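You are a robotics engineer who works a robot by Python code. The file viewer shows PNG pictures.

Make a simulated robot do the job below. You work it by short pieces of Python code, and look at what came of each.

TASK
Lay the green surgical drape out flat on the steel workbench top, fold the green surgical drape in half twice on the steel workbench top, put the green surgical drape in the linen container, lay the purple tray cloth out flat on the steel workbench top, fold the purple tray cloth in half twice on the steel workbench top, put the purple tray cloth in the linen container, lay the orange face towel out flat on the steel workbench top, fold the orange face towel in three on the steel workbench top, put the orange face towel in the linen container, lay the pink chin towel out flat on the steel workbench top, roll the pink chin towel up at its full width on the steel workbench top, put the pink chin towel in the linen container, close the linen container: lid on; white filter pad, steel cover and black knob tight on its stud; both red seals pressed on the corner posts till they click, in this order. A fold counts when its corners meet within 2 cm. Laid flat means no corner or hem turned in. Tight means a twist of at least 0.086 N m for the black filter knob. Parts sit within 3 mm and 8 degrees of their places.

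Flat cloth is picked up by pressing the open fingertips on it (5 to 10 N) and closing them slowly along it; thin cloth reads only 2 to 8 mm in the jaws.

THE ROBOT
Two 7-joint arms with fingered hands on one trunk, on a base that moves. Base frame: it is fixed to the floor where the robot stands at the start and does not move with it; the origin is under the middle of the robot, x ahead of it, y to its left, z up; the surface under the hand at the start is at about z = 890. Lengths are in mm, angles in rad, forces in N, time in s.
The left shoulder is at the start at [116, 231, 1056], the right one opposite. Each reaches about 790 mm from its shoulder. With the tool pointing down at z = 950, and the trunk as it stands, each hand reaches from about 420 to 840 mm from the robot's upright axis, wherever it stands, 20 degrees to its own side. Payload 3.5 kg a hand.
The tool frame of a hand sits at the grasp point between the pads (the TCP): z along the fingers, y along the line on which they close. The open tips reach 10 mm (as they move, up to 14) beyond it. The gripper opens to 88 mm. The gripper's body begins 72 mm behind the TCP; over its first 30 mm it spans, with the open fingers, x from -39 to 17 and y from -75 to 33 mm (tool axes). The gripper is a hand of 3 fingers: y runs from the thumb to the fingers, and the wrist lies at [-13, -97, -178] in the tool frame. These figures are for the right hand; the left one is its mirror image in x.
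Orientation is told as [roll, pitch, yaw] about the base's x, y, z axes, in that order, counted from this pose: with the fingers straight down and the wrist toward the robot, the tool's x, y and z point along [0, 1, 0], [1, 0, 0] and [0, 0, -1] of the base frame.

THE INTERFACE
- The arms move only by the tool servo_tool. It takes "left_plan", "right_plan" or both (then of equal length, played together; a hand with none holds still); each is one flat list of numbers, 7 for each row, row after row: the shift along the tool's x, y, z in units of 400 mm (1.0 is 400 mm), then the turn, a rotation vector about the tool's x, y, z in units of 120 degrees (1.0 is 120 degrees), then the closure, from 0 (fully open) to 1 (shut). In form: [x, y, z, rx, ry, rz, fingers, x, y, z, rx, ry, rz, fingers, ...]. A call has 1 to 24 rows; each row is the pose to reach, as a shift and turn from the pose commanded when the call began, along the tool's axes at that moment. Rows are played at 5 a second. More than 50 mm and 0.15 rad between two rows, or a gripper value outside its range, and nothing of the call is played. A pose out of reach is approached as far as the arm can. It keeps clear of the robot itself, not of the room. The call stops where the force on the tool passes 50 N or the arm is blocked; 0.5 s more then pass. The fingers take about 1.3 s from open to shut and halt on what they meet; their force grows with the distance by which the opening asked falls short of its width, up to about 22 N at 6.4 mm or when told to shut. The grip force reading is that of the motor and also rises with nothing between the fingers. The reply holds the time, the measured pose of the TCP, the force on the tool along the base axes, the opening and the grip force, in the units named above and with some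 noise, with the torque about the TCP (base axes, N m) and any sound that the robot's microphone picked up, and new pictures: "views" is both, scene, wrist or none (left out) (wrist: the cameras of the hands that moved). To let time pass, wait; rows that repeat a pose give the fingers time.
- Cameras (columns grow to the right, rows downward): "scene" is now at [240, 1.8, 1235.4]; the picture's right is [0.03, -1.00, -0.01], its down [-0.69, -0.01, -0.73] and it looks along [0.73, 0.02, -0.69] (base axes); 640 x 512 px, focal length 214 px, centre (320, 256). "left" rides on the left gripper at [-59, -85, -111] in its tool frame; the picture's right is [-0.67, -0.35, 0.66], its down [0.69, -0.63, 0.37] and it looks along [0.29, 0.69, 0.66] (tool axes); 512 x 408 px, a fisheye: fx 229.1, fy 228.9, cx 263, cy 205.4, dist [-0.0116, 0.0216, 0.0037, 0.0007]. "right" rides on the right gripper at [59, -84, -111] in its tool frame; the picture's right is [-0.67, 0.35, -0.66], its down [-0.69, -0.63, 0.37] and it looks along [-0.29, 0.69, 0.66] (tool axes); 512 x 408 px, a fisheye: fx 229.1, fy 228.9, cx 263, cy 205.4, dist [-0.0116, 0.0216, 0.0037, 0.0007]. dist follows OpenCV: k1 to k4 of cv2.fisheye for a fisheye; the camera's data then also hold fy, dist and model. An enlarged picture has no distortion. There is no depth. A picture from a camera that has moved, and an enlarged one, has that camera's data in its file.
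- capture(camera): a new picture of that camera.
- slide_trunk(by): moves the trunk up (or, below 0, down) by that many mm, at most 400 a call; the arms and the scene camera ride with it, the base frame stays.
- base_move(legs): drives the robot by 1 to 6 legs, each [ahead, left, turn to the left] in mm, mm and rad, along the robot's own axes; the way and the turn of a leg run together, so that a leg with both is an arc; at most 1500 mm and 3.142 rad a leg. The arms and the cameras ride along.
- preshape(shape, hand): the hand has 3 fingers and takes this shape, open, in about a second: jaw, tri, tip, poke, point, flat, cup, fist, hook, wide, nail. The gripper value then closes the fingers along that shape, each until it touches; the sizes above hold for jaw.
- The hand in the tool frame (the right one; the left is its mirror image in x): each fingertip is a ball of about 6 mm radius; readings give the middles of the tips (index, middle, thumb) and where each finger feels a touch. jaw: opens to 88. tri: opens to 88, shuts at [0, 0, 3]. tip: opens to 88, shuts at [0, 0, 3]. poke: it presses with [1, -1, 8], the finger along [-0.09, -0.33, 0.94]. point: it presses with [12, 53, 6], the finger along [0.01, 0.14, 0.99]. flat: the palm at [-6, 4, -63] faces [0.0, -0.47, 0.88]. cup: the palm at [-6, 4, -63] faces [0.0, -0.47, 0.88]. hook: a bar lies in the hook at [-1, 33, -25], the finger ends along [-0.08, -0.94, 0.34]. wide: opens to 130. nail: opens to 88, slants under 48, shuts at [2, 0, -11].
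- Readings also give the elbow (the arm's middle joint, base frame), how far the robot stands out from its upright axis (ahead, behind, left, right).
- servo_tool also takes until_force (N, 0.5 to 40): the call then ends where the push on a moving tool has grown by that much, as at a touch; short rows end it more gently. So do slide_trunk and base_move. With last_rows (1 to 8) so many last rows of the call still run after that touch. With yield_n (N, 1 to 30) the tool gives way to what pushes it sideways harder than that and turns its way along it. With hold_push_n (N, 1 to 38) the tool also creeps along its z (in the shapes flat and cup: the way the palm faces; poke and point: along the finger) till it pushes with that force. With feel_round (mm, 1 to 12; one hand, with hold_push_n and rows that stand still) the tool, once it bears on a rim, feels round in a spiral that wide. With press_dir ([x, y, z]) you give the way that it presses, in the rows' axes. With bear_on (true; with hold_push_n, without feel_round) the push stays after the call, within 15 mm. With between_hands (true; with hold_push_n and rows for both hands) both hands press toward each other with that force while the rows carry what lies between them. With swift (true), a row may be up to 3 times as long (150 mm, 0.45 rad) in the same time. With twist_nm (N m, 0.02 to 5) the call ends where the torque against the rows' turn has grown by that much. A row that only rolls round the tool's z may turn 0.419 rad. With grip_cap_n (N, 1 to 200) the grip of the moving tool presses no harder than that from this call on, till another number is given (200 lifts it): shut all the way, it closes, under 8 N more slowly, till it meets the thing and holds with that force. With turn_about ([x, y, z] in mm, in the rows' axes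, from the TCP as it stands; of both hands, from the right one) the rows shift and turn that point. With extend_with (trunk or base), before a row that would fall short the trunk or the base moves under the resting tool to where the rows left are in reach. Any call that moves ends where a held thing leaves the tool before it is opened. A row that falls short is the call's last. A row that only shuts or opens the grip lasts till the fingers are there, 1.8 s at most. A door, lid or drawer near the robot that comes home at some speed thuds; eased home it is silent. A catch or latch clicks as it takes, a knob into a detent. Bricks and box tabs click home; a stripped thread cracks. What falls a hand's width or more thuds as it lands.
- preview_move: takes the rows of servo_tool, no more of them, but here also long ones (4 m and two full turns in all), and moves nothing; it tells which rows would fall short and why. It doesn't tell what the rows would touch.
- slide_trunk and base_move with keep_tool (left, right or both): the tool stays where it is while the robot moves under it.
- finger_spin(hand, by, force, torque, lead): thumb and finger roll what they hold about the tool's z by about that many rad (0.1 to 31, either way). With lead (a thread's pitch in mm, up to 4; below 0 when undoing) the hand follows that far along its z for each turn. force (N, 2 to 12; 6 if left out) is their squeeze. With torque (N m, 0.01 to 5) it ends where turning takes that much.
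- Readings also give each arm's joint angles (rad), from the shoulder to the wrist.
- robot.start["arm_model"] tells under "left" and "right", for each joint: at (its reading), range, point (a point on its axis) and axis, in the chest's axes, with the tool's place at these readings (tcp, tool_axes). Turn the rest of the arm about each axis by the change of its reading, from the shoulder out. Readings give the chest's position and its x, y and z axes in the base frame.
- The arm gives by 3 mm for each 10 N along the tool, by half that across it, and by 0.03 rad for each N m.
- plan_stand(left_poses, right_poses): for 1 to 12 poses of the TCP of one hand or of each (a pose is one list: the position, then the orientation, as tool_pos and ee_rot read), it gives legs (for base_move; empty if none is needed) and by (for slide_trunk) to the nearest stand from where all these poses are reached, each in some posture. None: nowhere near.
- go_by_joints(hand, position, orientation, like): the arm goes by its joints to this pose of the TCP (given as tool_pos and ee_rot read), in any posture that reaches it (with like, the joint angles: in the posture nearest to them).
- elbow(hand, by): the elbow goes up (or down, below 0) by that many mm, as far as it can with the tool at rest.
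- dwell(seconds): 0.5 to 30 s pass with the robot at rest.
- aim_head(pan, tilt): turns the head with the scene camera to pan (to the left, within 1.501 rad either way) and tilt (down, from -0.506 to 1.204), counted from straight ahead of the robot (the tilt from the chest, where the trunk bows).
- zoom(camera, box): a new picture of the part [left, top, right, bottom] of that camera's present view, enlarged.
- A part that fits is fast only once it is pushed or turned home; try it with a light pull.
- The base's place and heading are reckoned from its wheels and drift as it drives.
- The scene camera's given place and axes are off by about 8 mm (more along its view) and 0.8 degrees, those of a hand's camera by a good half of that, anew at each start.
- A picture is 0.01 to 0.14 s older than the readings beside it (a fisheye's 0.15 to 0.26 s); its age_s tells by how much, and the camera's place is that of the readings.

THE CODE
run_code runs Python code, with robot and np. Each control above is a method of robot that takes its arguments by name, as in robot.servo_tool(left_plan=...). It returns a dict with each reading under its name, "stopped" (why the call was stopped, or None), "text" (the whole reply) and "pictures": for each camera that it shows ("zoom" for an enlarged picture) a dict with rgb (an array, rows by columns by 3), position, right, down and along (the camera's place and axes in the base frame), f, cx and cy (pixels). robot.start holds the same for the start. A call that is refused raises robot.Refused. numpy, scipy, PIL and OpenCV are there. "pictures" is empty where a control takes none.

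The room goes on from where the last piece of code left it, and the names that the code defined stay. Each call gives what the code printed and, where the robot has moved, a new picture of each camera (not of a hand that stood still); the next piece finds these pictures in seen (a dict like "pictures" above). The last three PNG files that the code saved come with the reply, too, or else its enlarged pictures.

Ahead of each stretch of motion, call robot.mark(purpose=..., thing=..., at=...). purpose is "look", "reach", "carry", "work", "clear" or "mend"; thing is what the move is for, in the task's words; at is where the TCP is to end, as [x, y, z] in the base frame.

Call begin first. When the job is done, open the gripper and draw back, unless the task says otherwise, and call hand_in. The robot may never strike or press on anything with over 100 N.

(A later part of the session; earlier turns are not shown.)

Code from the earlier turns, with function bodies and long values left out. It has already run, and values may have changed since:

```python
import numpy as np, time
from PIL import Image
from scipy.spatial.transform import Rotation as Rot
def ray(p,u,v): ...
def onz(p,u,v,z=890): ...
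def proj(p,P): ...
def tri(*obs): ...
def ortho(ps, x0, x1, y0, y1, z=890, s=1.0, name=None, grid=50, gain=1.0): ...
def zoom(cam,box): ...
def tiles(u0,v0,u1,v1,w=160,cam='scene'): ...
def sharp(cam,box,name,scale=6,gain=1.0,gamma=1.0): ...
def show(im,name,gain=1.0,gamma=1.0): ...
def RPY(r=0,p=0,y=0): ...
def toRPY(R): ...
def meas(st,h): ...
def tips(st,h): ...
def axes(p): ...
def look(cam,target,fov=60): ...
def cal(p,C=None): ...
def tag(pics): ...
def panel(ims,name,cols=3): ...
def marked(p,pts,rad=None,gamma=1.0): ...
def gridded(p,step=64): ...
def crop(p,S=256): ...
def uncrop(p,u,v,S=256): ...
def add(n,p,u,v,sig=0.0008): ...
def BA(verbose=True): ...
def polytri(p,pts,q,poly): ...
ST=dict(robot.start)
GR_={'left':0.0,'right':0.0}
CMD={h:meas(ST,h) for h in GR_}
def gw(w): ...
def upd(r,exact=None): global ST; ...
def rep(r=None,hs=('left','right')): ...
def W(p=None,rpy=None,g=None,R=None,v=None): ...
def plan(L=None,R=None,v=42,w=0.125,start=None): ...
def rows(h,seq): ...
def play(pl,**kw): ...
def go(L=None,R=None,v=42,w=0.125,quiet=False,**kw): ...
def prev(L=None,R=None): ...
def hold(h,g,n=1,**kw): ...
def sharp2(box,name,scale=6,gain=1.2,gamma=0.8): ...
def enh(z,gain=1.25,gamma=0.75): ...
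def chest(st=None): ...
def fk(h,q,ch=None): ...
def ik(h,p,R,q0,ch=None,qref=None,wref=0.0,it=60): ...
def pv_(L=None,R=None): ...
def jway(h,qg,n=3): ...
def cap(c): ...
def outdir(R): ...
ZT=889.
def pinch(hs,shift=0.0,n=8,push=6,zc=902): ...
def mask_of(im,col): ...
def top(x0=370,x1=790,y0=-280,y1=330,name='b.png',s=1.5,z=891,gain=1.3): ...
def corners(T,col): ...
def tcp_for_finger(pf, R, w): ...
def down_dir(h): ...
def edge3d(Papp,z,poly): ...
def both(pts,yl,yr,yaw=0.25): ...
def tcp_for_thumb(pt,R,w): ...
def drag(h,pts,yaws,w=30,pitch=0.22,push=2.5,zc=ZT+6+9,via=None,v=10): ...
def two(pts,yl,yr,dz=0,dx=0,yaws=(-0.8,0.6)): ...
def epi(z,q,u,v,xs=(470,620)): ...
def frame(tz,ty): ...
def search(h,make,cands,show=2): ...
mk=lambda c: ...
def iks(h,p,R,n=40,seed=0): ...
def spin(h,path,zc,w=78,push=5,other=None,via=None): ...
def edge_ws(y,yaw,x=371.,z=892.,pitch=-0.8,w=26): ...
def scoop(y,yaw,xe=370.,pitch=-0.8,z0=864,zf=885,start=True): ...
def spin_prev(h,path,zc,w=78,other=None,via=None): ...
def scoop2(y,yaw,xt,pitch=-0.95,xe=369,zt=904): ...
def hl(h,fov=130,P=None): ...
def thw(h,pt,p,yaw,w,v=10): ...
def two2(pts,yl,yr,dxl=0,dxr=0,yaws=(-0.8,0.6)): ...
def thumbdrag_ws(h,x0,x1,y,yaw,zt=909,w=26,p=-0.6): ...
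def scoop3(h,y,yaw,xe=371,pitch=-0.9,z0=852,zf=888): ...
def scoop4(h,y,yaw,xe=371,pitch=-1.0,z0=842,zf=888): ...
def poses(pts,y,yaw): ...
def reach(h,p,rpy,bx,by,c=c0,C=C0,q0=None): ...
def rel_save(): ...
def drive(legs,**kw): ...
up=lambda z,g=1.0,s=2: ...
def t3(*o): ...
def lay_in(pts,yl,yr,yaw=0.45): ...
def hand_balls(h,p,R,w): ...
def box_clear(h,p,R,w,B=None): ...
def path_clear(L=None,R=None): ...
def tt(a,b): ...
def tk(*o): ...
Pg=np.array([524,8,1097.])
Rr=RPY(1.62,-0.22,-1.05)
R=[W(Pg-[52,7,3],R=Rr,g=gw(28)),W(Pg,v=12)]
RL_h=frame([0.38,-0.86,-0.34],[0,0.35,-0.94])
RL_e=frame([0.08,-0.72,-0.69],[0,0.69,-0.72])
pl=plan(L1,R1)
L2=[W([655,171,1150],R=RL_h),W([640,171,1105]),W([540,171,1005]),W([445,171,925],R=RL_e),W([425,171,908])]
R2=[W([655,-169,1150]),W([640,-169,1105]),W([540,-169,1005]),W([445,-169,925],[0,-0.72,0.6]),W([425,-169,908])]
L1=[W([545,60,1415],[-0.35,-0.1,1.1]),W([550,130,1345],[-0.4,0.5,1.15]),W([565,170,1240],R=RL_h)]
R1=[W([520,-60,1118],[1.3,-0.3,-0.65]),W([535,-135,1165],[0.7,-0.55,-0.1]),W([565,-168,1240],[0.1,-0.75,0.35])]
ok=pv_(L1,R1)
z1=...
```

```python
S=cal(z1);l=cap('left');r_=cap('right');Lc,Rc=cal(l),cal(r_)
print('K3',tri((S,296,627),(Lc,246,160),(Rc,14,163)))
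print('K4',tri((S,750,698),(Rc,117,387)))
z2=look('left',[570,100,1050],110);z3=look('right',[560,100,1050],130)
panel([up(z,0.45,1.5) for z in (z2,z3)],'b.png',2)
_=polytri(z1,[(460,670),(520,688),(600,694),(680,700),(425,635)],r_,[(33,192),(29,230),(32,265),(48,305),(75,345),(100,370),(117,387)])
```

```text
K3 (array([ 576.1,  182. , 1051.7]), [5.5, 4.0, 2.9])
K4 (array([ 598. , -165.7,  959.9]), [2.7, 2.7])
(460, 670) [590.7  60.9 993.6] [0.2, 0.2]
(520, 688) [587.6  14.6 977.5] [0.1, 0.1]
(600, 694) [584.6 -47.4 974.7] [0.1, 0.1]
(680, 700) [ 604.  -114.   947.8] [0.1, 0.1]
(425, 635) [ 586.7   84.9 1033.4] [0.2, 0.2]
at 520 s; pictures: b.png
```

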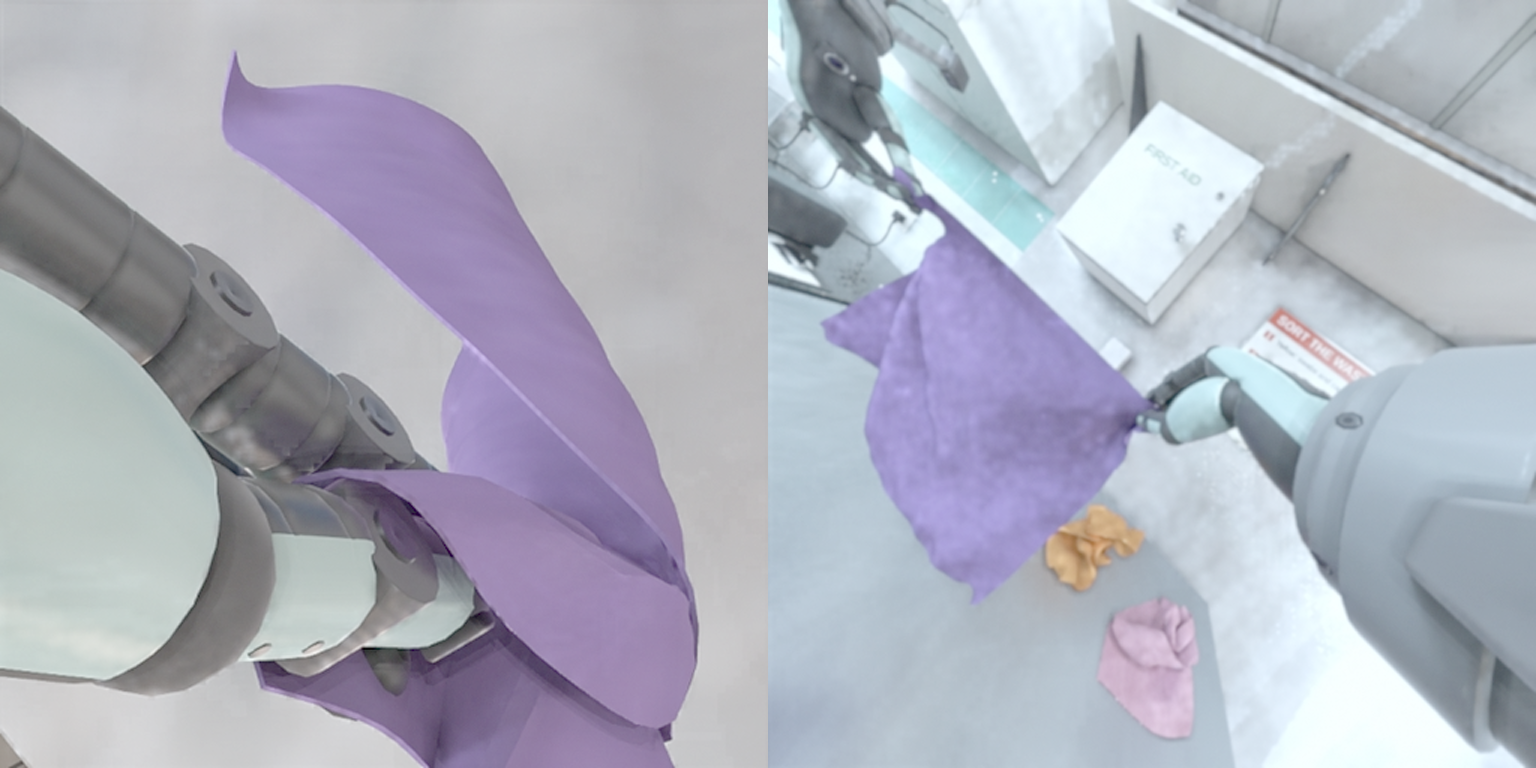

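```python
R0l=CMD['left'][1];P0=CMD['left'][0]
for th,ph,ps in [(0.5,0,0),(0.8,0,0),(1.1,0,0),(0.5,-0.4,0),(0.8,-0.4,0),(0.8,0,-0.4),(1.1,0,-0.4),(0.8,-0.4,-0.4),(1.1,-0.4,-0.4),(0,-0.6,-0.5),(0.5,-0.6,-0.6)]:
    Rn=Rot.from_euler('y',th).as_matrix()@Rot.from_euler('x',ph).as_matrix()@Rot.from_euler('z',ps).as_matrix()@R0l
    ok=pv_(L=[W(P0+[-40,-20,0],R=Rn)]);print(th,ph,ps,ok[0],ok[2][27:110] if not ok[0] else '')
```

```text
0.5 0 0 False  row 5, 6 (row 5: joint 5, 7 at its end (1 is at the shoulder); short by 8.0 mm and
0.8 0 0 False  row 5, 6, 7, 8 (row 5: joint 5, 7 at its end (1 is at the shoulder); short by 8.0 
1.1 0 0 False  row 4, 5, 6, 7, 8, 9, 10 (row 4: joint 5, 7 at its end (1 is at the shoulder); sho
0.5 -0.4 0 False  row 6, 7 (row 6: joint 5, 7 at its end (1 is at the shoulder); short by 5.0 mm and
0.8 -0.4 0 False  row 5, 6, 7, 8, 9 (row 5: joint 5, 7 at its end (1 is at the shoulder); short by 4
0.8 0 -0.4 False  row 5, 6, 7, 8, 9 (row 5: joint 5, 7 at its end (1 is at the shoulder); short by 4
1.1 0 -0.4 False  row 5, 6, 7, 8, 9, 10, 11 (row 5: joint 5, 7 at its end (1 is at the shoulder); sh
0.8 -0.4 -0.4 False  row 6, 7, 8, 9 (row 6: joint 5, 7 at its end (1 is at the shoulder); short by 6.0 
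1.1 -0.4 -0.4 False  row 5, 6, 7, 8, 9, 10, 11 (row 5: joint 5, 7 at its end (1 is at the shoulder); sh
0 -0.6 -0.5 True 
0.5 -0.6 -0.6 True
at 520 s; pictures: scene
```

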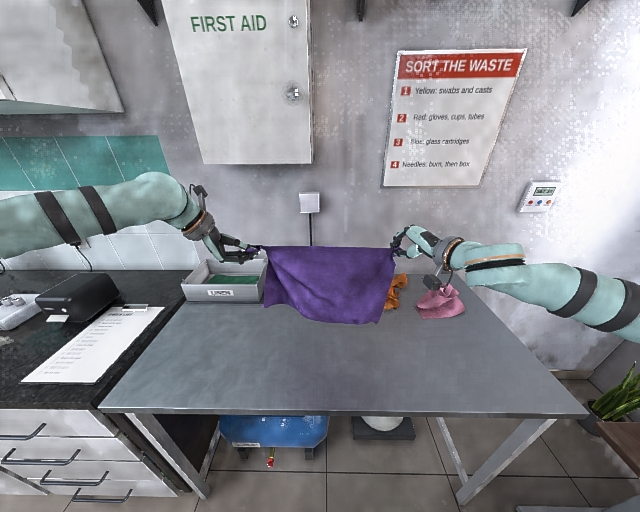

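```python
robot.mark(purpose='mend',thing='purple tray cloth',at=[540,145,1240])
Rn=Rot.from_euler('y',0.55).as_matrix()@Rot.from_euler('x',-0.6).as_matrix()@Rot.from_euler('z',-0.6).as_matrix()@R0l
L=[W([540,140,1245],R=Rn)];R=[W([540,-168,1245])]
ok=pv_(L,R);print(ok)
if ok[0]:
    go(L,R)
    z1=sharp2([190,170,460,380],'a.png',scale=4)
    z2=hl('left',170);z4=look('right',CMD['left'][0]-[0,20,40],90);z5=look('scene',CMD['left'][0]-[0,20,20],50)
    panel([up(z,0.5,1.1) for z in (z2,z4,z5)],'b.png',3)
```

```text
(True, 9, 'every row is in reach')
left joints allow a turn about the tool's z of: [3.665, 0.0] | right joints allow a turn about the tool's z of: [1.222, -0.349] | stops so far: 1
left [540.1, 138.4, 1245.2] [2.339, 1.135, -2.436] F [-0.8, -0.9, -0.3] w 0.0 gf 13.2 elb [291.0, 378.0, 1182.0] q [1.08, 0.72, -0.31, 1.12, 2.85, -2.07, 3.02] 
right [539.4, -167.6, 1245.4] [0.104, -0.753, 0.347] F [0.2, -0.2, -0.9] w 2.6 gf 12.9 elb [198.0, -495.0, 1276.0] q [1.11, 1.36, -0.84, 2.15, 0.73, -0.78, 1.45]
at 523 s; pictures: scene, right, left, a.png
```

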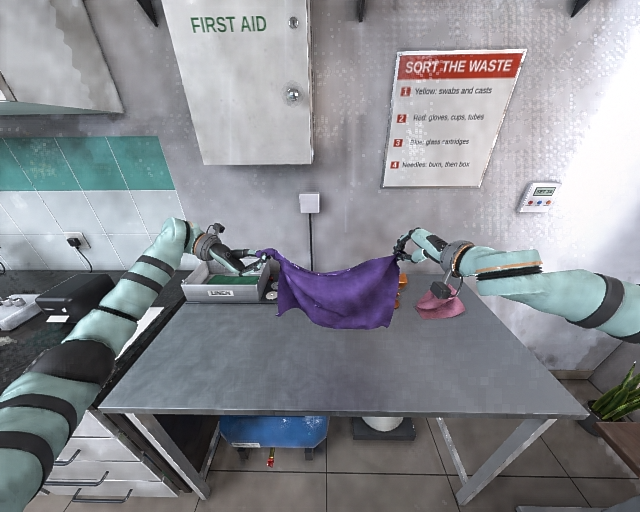

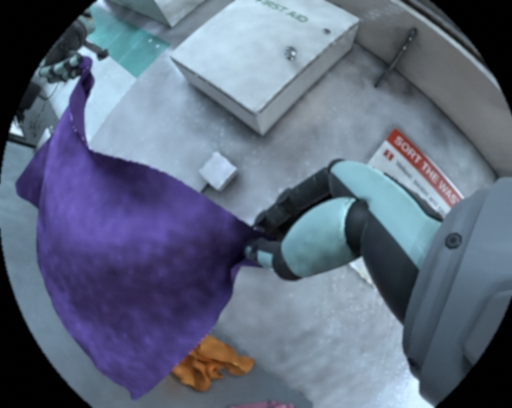

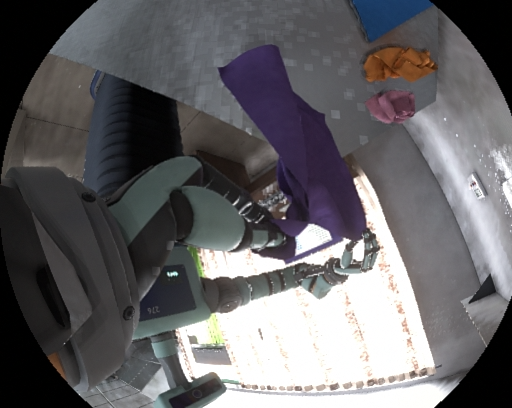

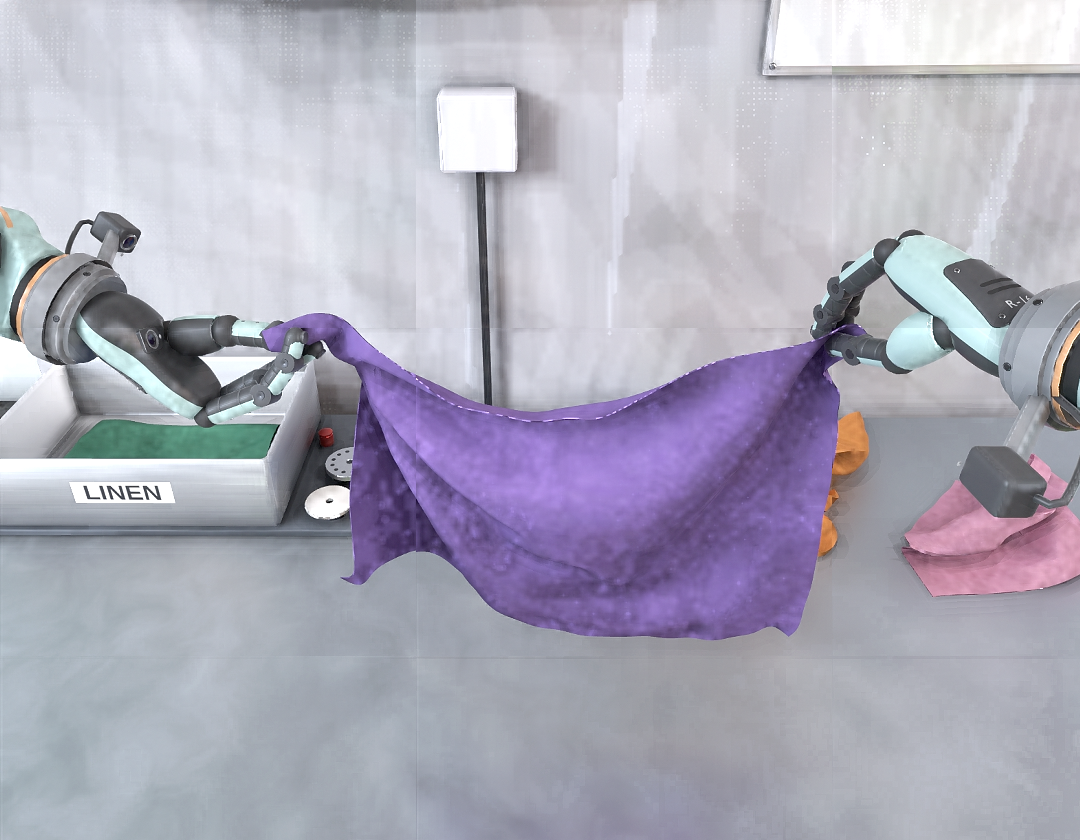

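```python
Q=CMD['left'][0]+[0,-35,-10]
z2=look('left',Q,130);z4=look('right',Q,60);z5=look('scene',Q,44)
Image.fromarray(up(z2,0.4,2)).save('c.png');Image.fromarray(up(z4,0.5,1.6)).save('d.png');Image.fromarray(up(z5,0.5,1.6)).save('e.png')
```

```text
at 523 s; pictures: c.png, d.png, e.png
```

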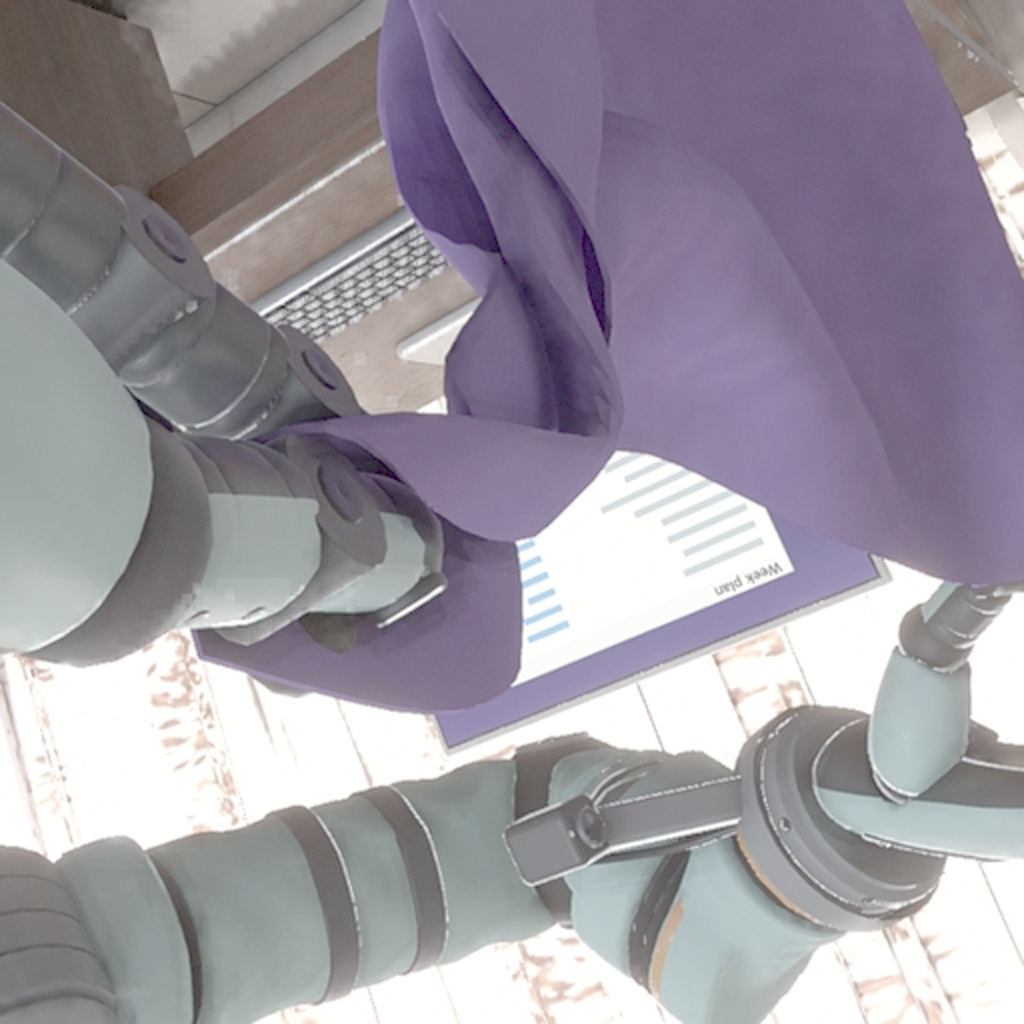

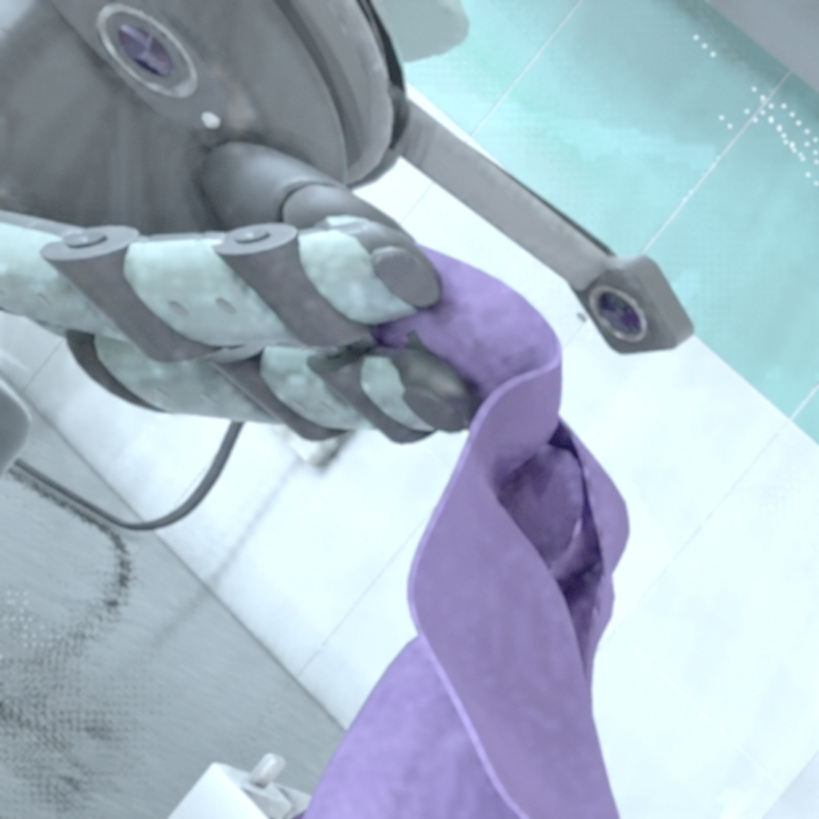

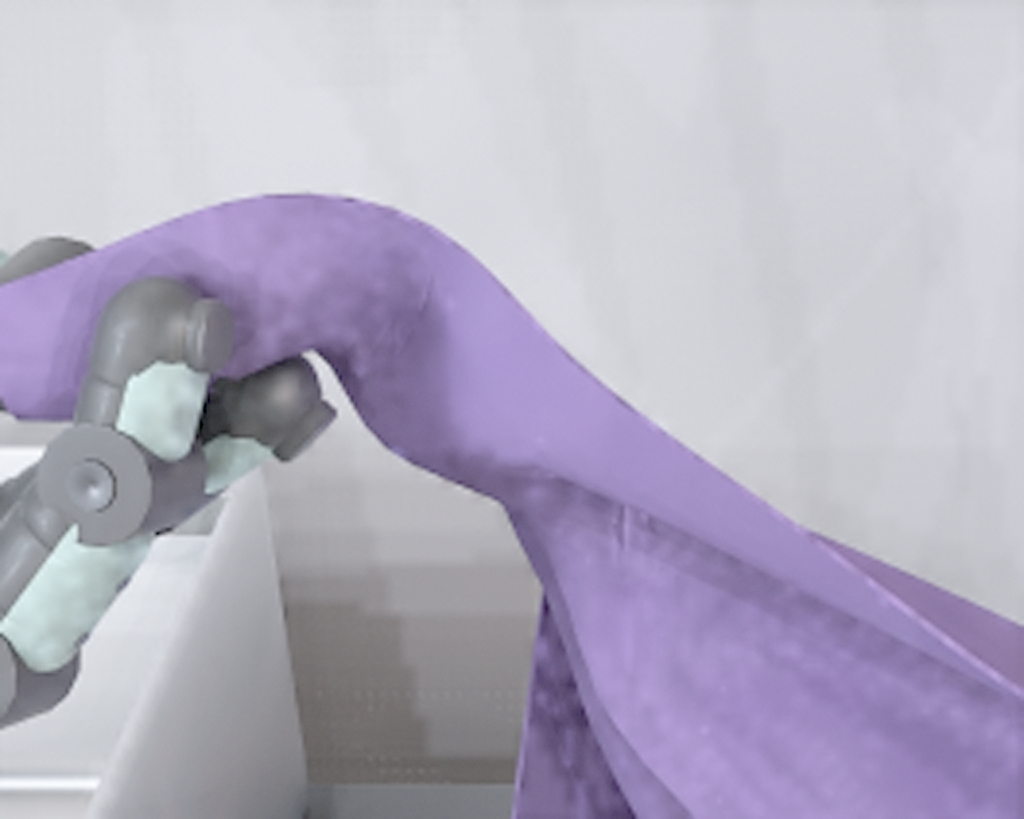

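```python
robot.mark(purpose='work',thing='purple tray cloth',at=[430,0,908])
L2=[W([590,165,1225],R=RL_h),W([655,170,1185]),W([650,170,1150],v=24),W([560,170,1040],v=28),W([455,170,930],R=RL_e,v=28),W([428,170,908],v=14)]
R2=[W([610,-169,1225]),W([688,-168,1185]),W([672,-168,1150]),W([562,-169,1040]),W([455,-169,930],[0,-0.72,0.6]),W([428,-169,908])]
ok=pv_(L2,R2);print(ok)
b_=hand_balls('left',np.array([428,170,908.]),RL_e,0);print((b_[:,2]-b_[:,3]).min())
if ok[0]:
    go(L2,R2,v=34)
    T=top(370,790,-280,330,name='b.png',s=1.6)
    z2=hl('left',170);z4=look('right',CMD['left'][0]+[30,-20,0],70);z5=look('scene',CMD['left'][0]+[40,-20,-10],70)
    panel([up(z,0.5,1.1) for z in (z2,z4,z5)],'c.png',3)
```

```text
(True, 26, 'every row is in reach')
894.1010538056179
left joints allow a turn about the tool's z of: [6.283, -0.873] | right joints allow a turn about the tool's z of: [1.396, -4.189] | stops so far: 1
left [428.5, 169.0, 908.9] [-0.084, 0.811, 1.57] F [-0.1, -0.3, -0.2] w 0.0 gf 13.0 elb [269.0, 437.0, 1256.0] q [1.34, 1.08, -1.73, 1.89, 1.66, -0.99, 3.02] 
right [426.9, -170.4, 908.5] [-0.006, -0.717, 0.601] F [-0.7, 0.2, 0.7] w 2.6 gf 13.3 elb [51.0, -454.0, 1039.0] q [0.04, 0.85, -0.59, 1.97, -0.26, -0.15, 1.02]
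at 530 s; pictures: scene, right, left, b.png
```

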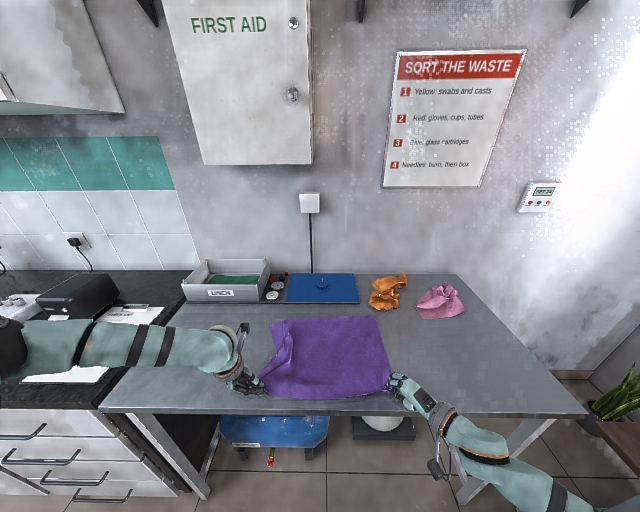

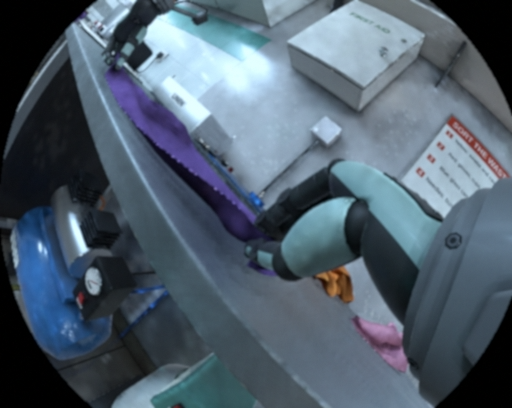

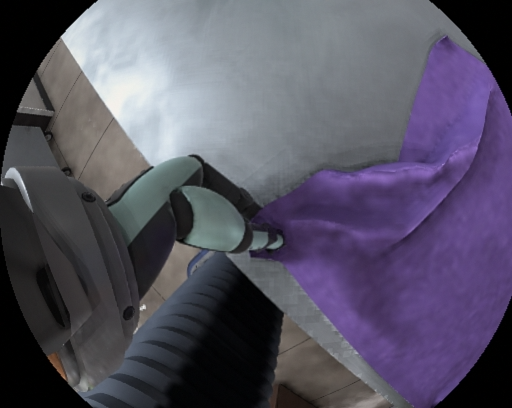

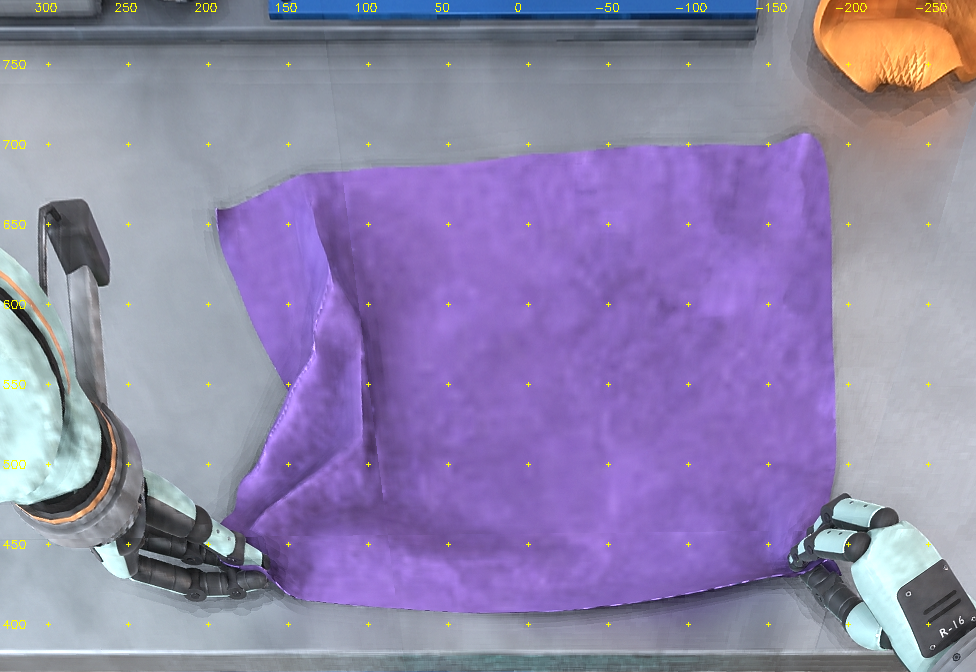

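```python
z2=look('left',[540,140,895],200);z4=look('right',[520,150,900],70);z5=look('scene',[550,140,895],90)
panel([up(z,0.5,1.4) for z in (z2,z4,z5)],'c.png',2)
```

```text
at 530 s; pictures: c.png
```

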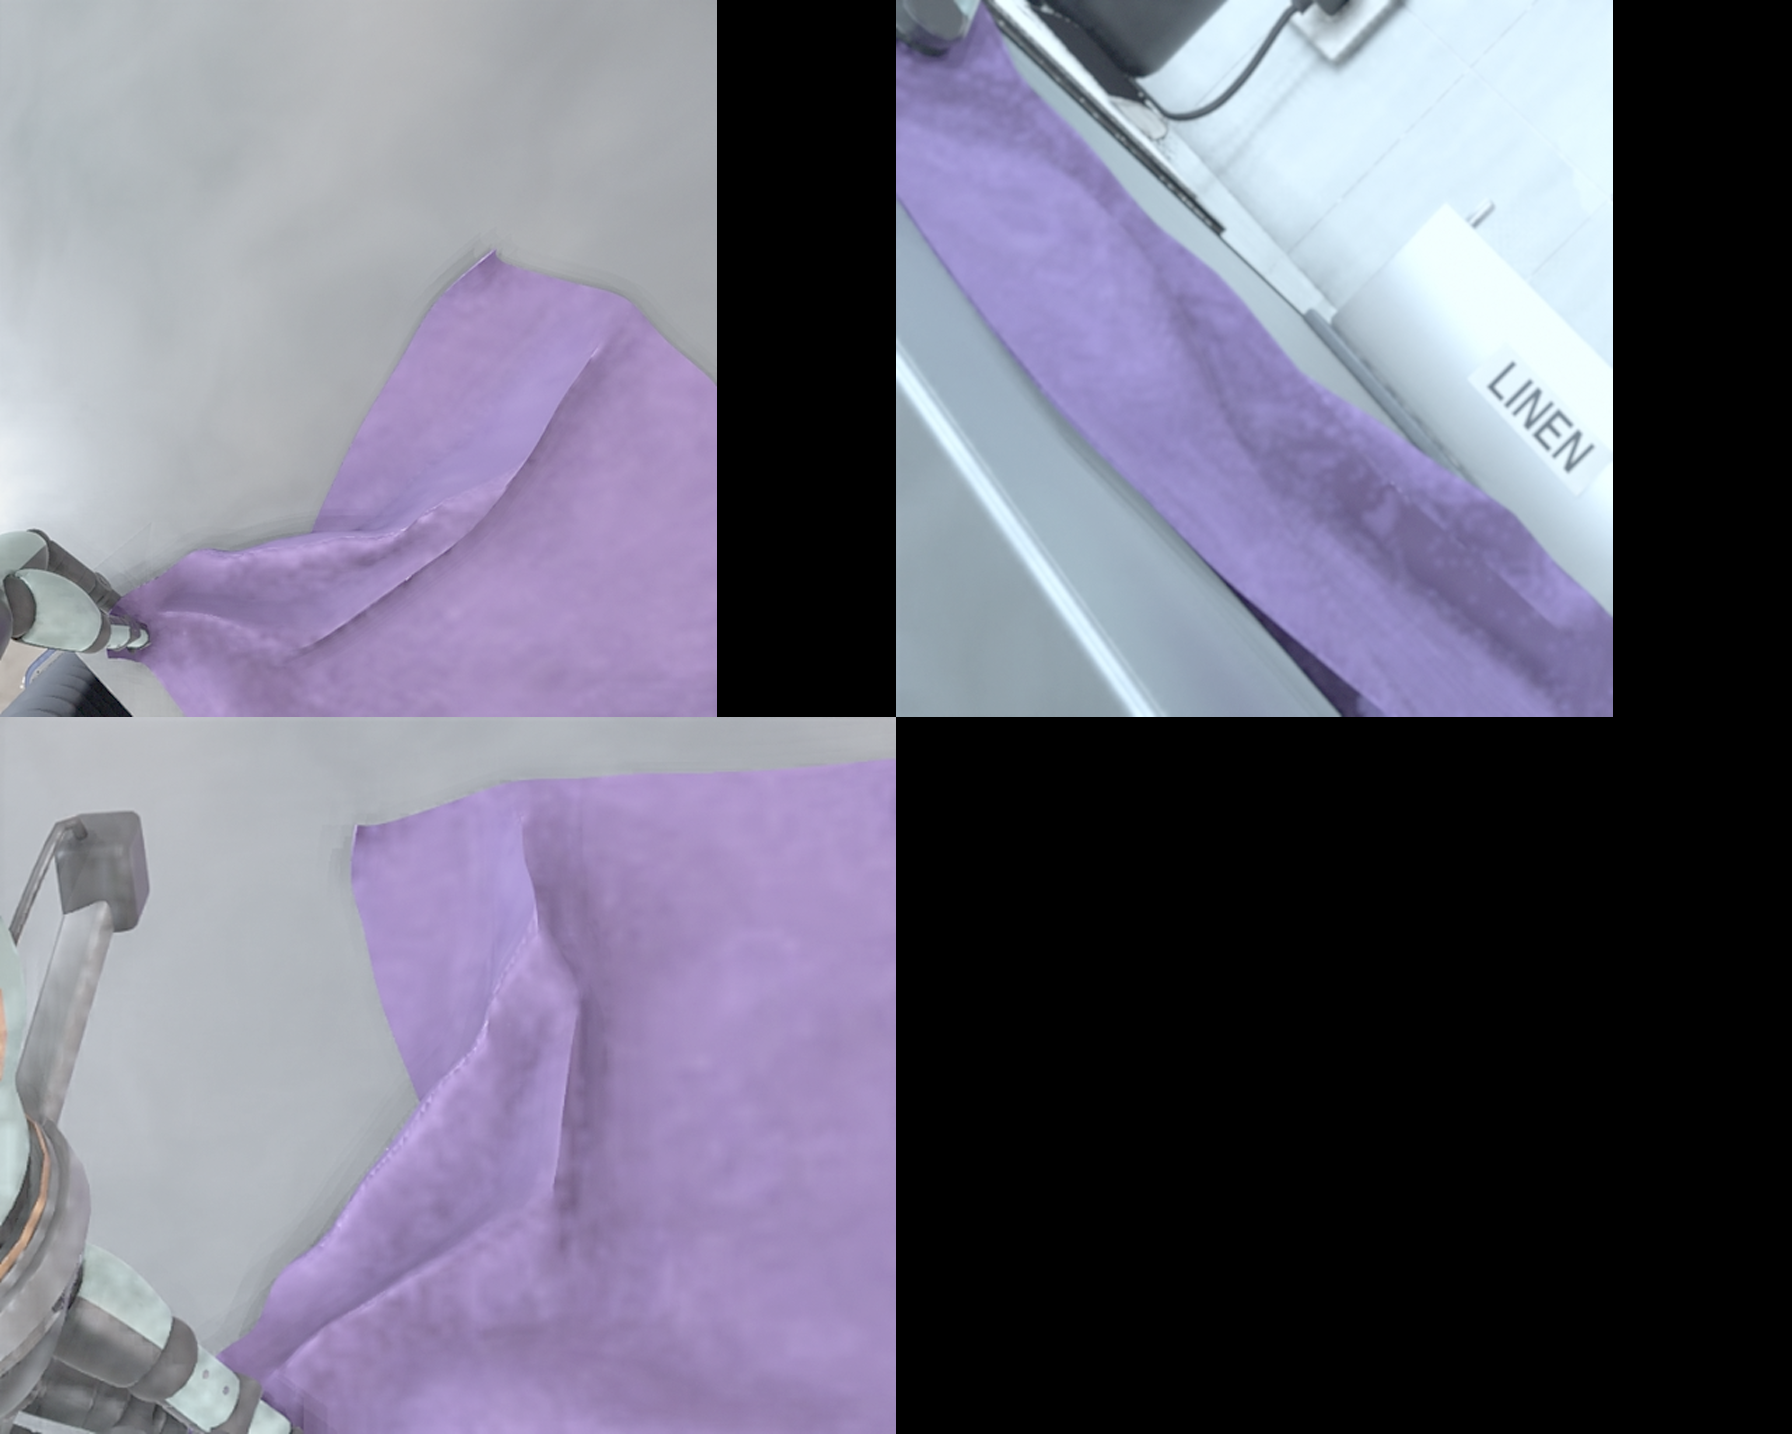

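```python
robot.mark(purpose='clear',thing='purple tray cloth',at=[430,225,930])
pf=tips(ST,'left')[:2].mean(0);print(pf.round())
L=[W(tcp_for_finger(pf,RL_e,16),g=gw(16),v=10),W(tcp_for_finger(pf+[-4,42,2],RL_e,18),g=gw(18),v=14)]
via=[W([455,240,950],[0,0.5,0.9],g=gw(30)),W([520,215,960],[0,0.3,-0.3])]
Rd=RPY(0,0.22,-1.2);Pd=tcp_for_finger([588,149,ZT+6+3],Rd,30)
ap=via+[W(Pd+[-6,6,26],R=Rd),W(Pd,v=12)];dr=[W(Pd+[27,37,0])]
ok=pv_(L+ap+dr);print(ok)
if ok[0]:
    go(L,quiet=True)
    robot.mark(purpose='mend',thing='purple tray cloth',at=(Pd+[27,37,0]).round().tolist())
    go(ap)
    T=top(370,790,-280,330,name='a.png',s=1.6)
    z2=hl('left',200);Image.fromarray(up(z2,0.5,1.4)).save('c.png')
```

```text
[426. 167. 906.]
(True, 33, 'every row is in reach')
left joints allow a turn about the tool's z of: [0.349, -0.524] | stops so far: 1
left [581.2, 166.9, 906.8] [-0.001, 0.218, -1.195] F [-0.8, -0.3, -0.4] w 30.2 gf 0.1 elb [321.0, 329.0, 1195.0] q [1.28, 0.64, -1.44, 0.91, 2.2, -1.08, -0.55]
at 538 s; pictures: scene, left, a.png, c.png
```

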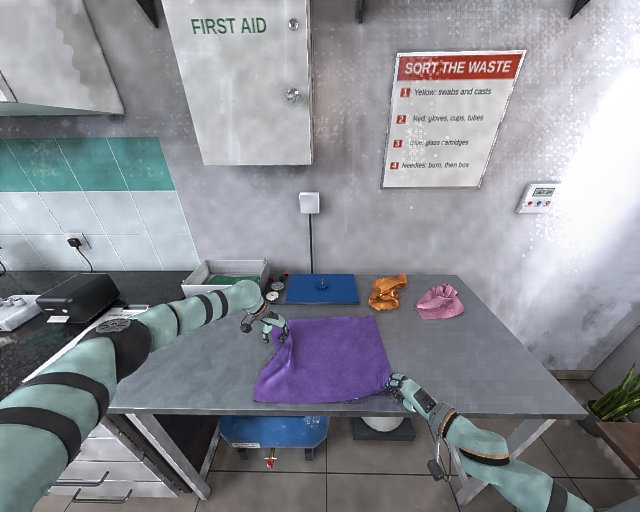

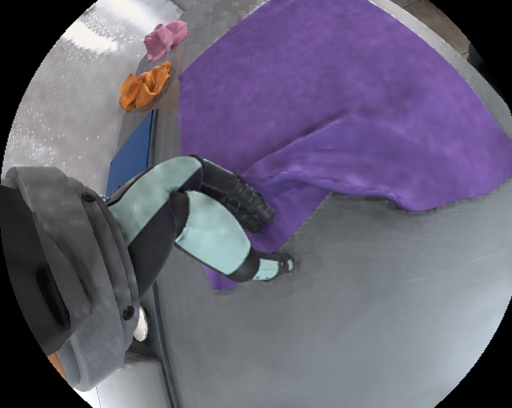

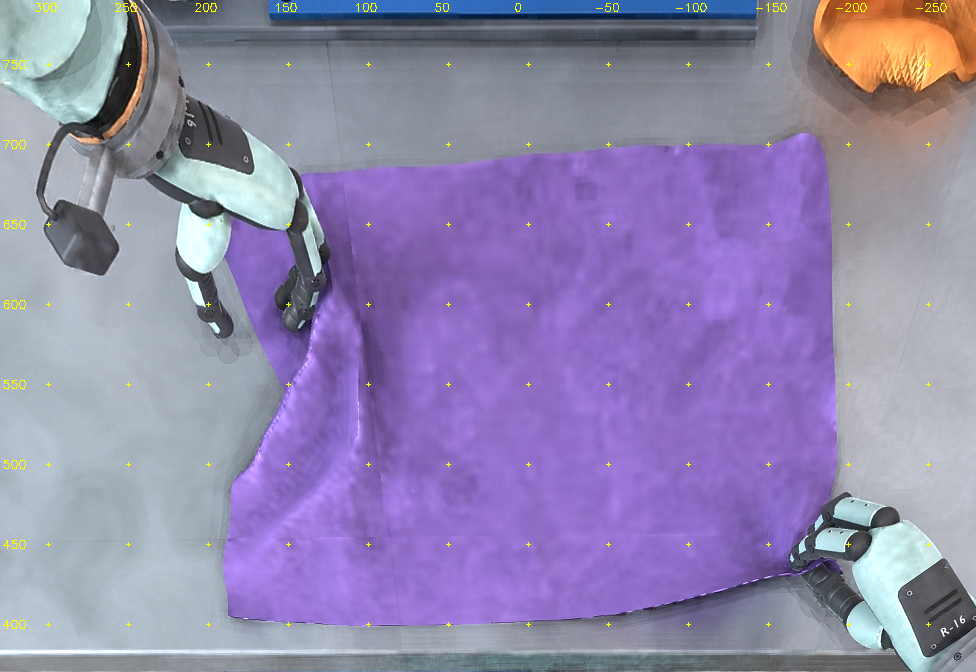

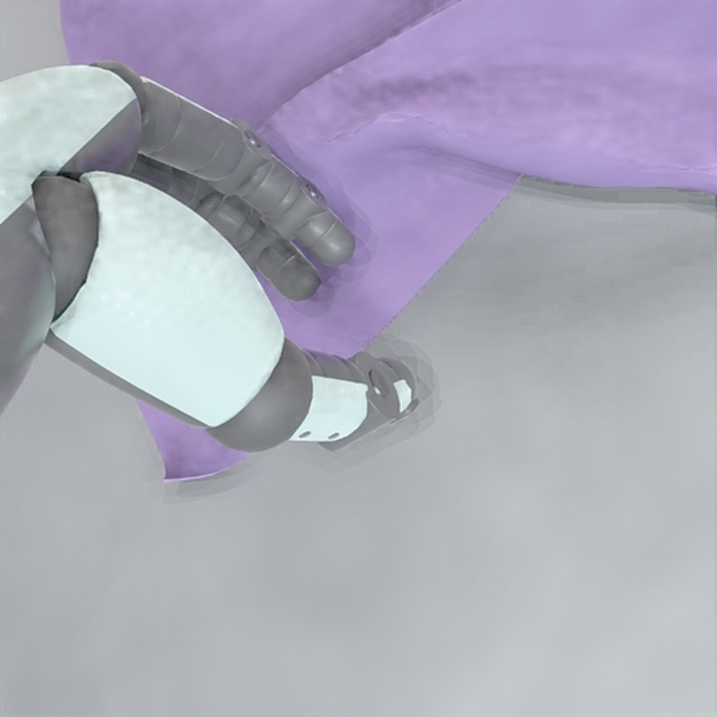

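```python
pl=plan(L=[W(CMD['left'][0]+[24,42,0])],v=8);pl['left']=[(CMD['left'][0],CMD['left'][1],GR_['left'])]*5+pl['left']
r=play(pl,hold_push_n=3,press_dir=down_dir('left'));rep(r)
T=top(370,790,-280,330,name='a.png',s=1.6)
```

```text
left joints allow a turn about the tool's z of: [0.0, -2.443] | stops so far: 1
left [605.6, 208.6, 905.2] [-0.001, 0.216, -1.197] F [-0.8, -1.0, 4.3] w 30.0 gf 0.1 elb [320.0, 309.0, 1186.0] q [1.25, 0.56, -1.34, 0.6, 2.29, -1.22, -0.75] 
right [426.0, -170.6, 908.0] [-0.004, -0.717, 0.6] F [-0.7, -0.2, 0.1] w 2.6 gf 12.7 elb [52.0, -455.0, 1041.0] q [0.04, 0.85, -0.59, 1.96, -0.26, -0.14, 1.02]
at 541 s; pictures: scene, left, a.png
```

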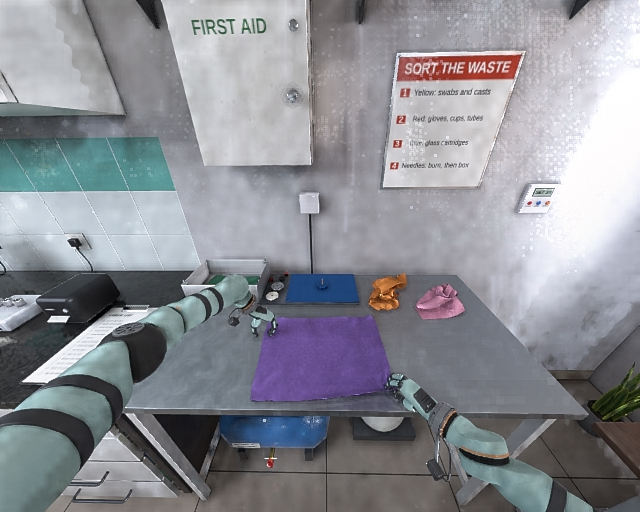

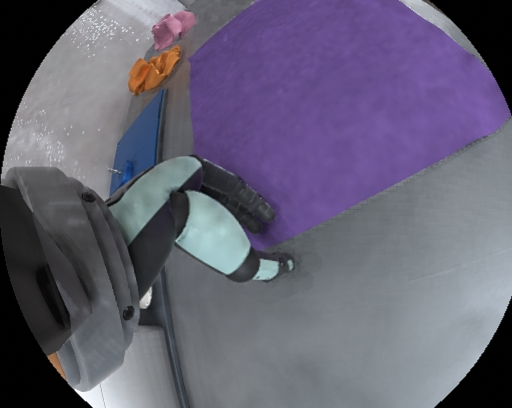

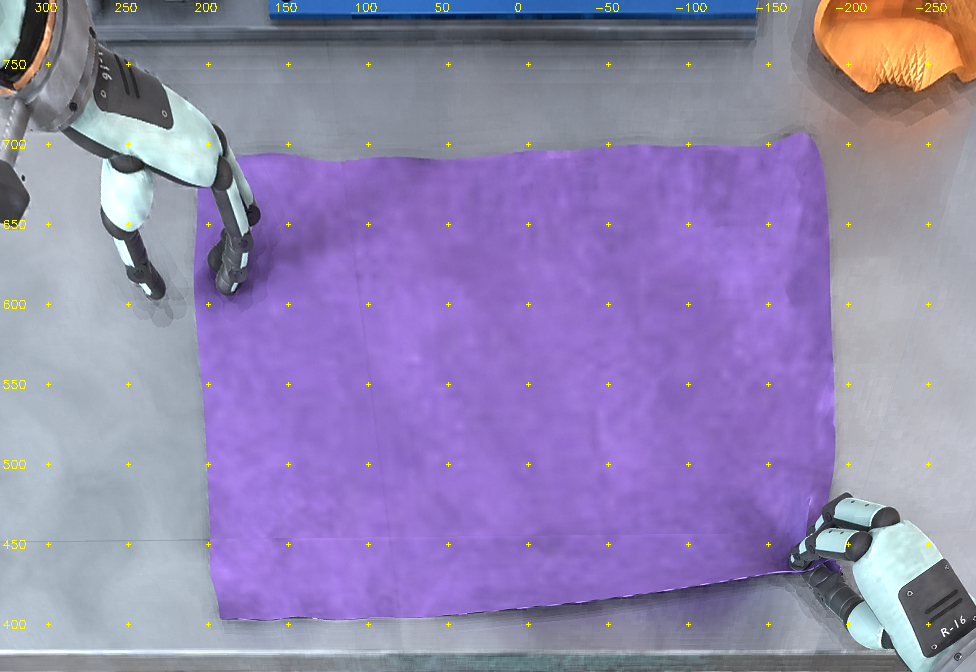

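```python
robot.mark(purpose='clear',thing='purple tray cloth',at=[520,240,960])
tr=tips(ST,'right')[2];dr=np.array([-np.cos(.9),-np.sin(.9),0])
L=[W(CMD['left'][0]+[0,2,12],v=14),W([580,225,940],[0,0.1,-1.1]),W([530,245,965],[0,-0.2,-0.9],v=26)]
R=[thw('right',tr,-0.72,0.6,18),thw('right',tr+dr*28+[0,0,1],-0.72,0.6,24),thw('right',tr+dr*55+[10,0,40],-0.55,0.5,28,20)]
ok=pv_(L,R);print(ok)
if ok[0]:
    go(L,R)
    T=top(370,790,-280,330,name='a.png',s=1.6);C=corners(T,'purple')
    zz=[look('scene',[*C[k],893],30) for k in('FL','FR','NL','NR')]+[look('left',[*C['FL'],893],50),look('right',[*C['FR'],893],50)]
    panel([up(z,0.55,1.0) for z in zz],'c.png',3)
```

```text
(True, 10, 'every row is in reach')
left joints allow a turn about the tool's z of: [3.84, -0.175] | right joints allow a turn about the tool's z of: [1.745, -4.538] | stops so far: 1
left [529.8, 245.4, 963.6] [-0.001, -0.196, -0.902] F [0.2, 0.1, 0.1] w 31.0 gf 0.0 elb [216.0, 479.0, 1214.0] q [0.99, 1.21, -1.22, 1.58, 2.1, -0.56, -0.53] 
right [416.3, -207.9, 958.8] [0.002, -0.55, 0.498] F [0.2, 0.0, 0.2] w 28.2 gf 0.0 elb [74.0, -504.0, 1122.0] q [0.15, 1.17, -0.66, 2.22, 0.05, -0.52, 1.24] 
{'NL': [402.0, 190.0], 'NR': [415.0, -196.0], 'FL': [693.0, 202.0], 'FR': [705.0, -176.0]} area 113519
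at 543 s; pictures: scene, right, left, a.png, c.png
```

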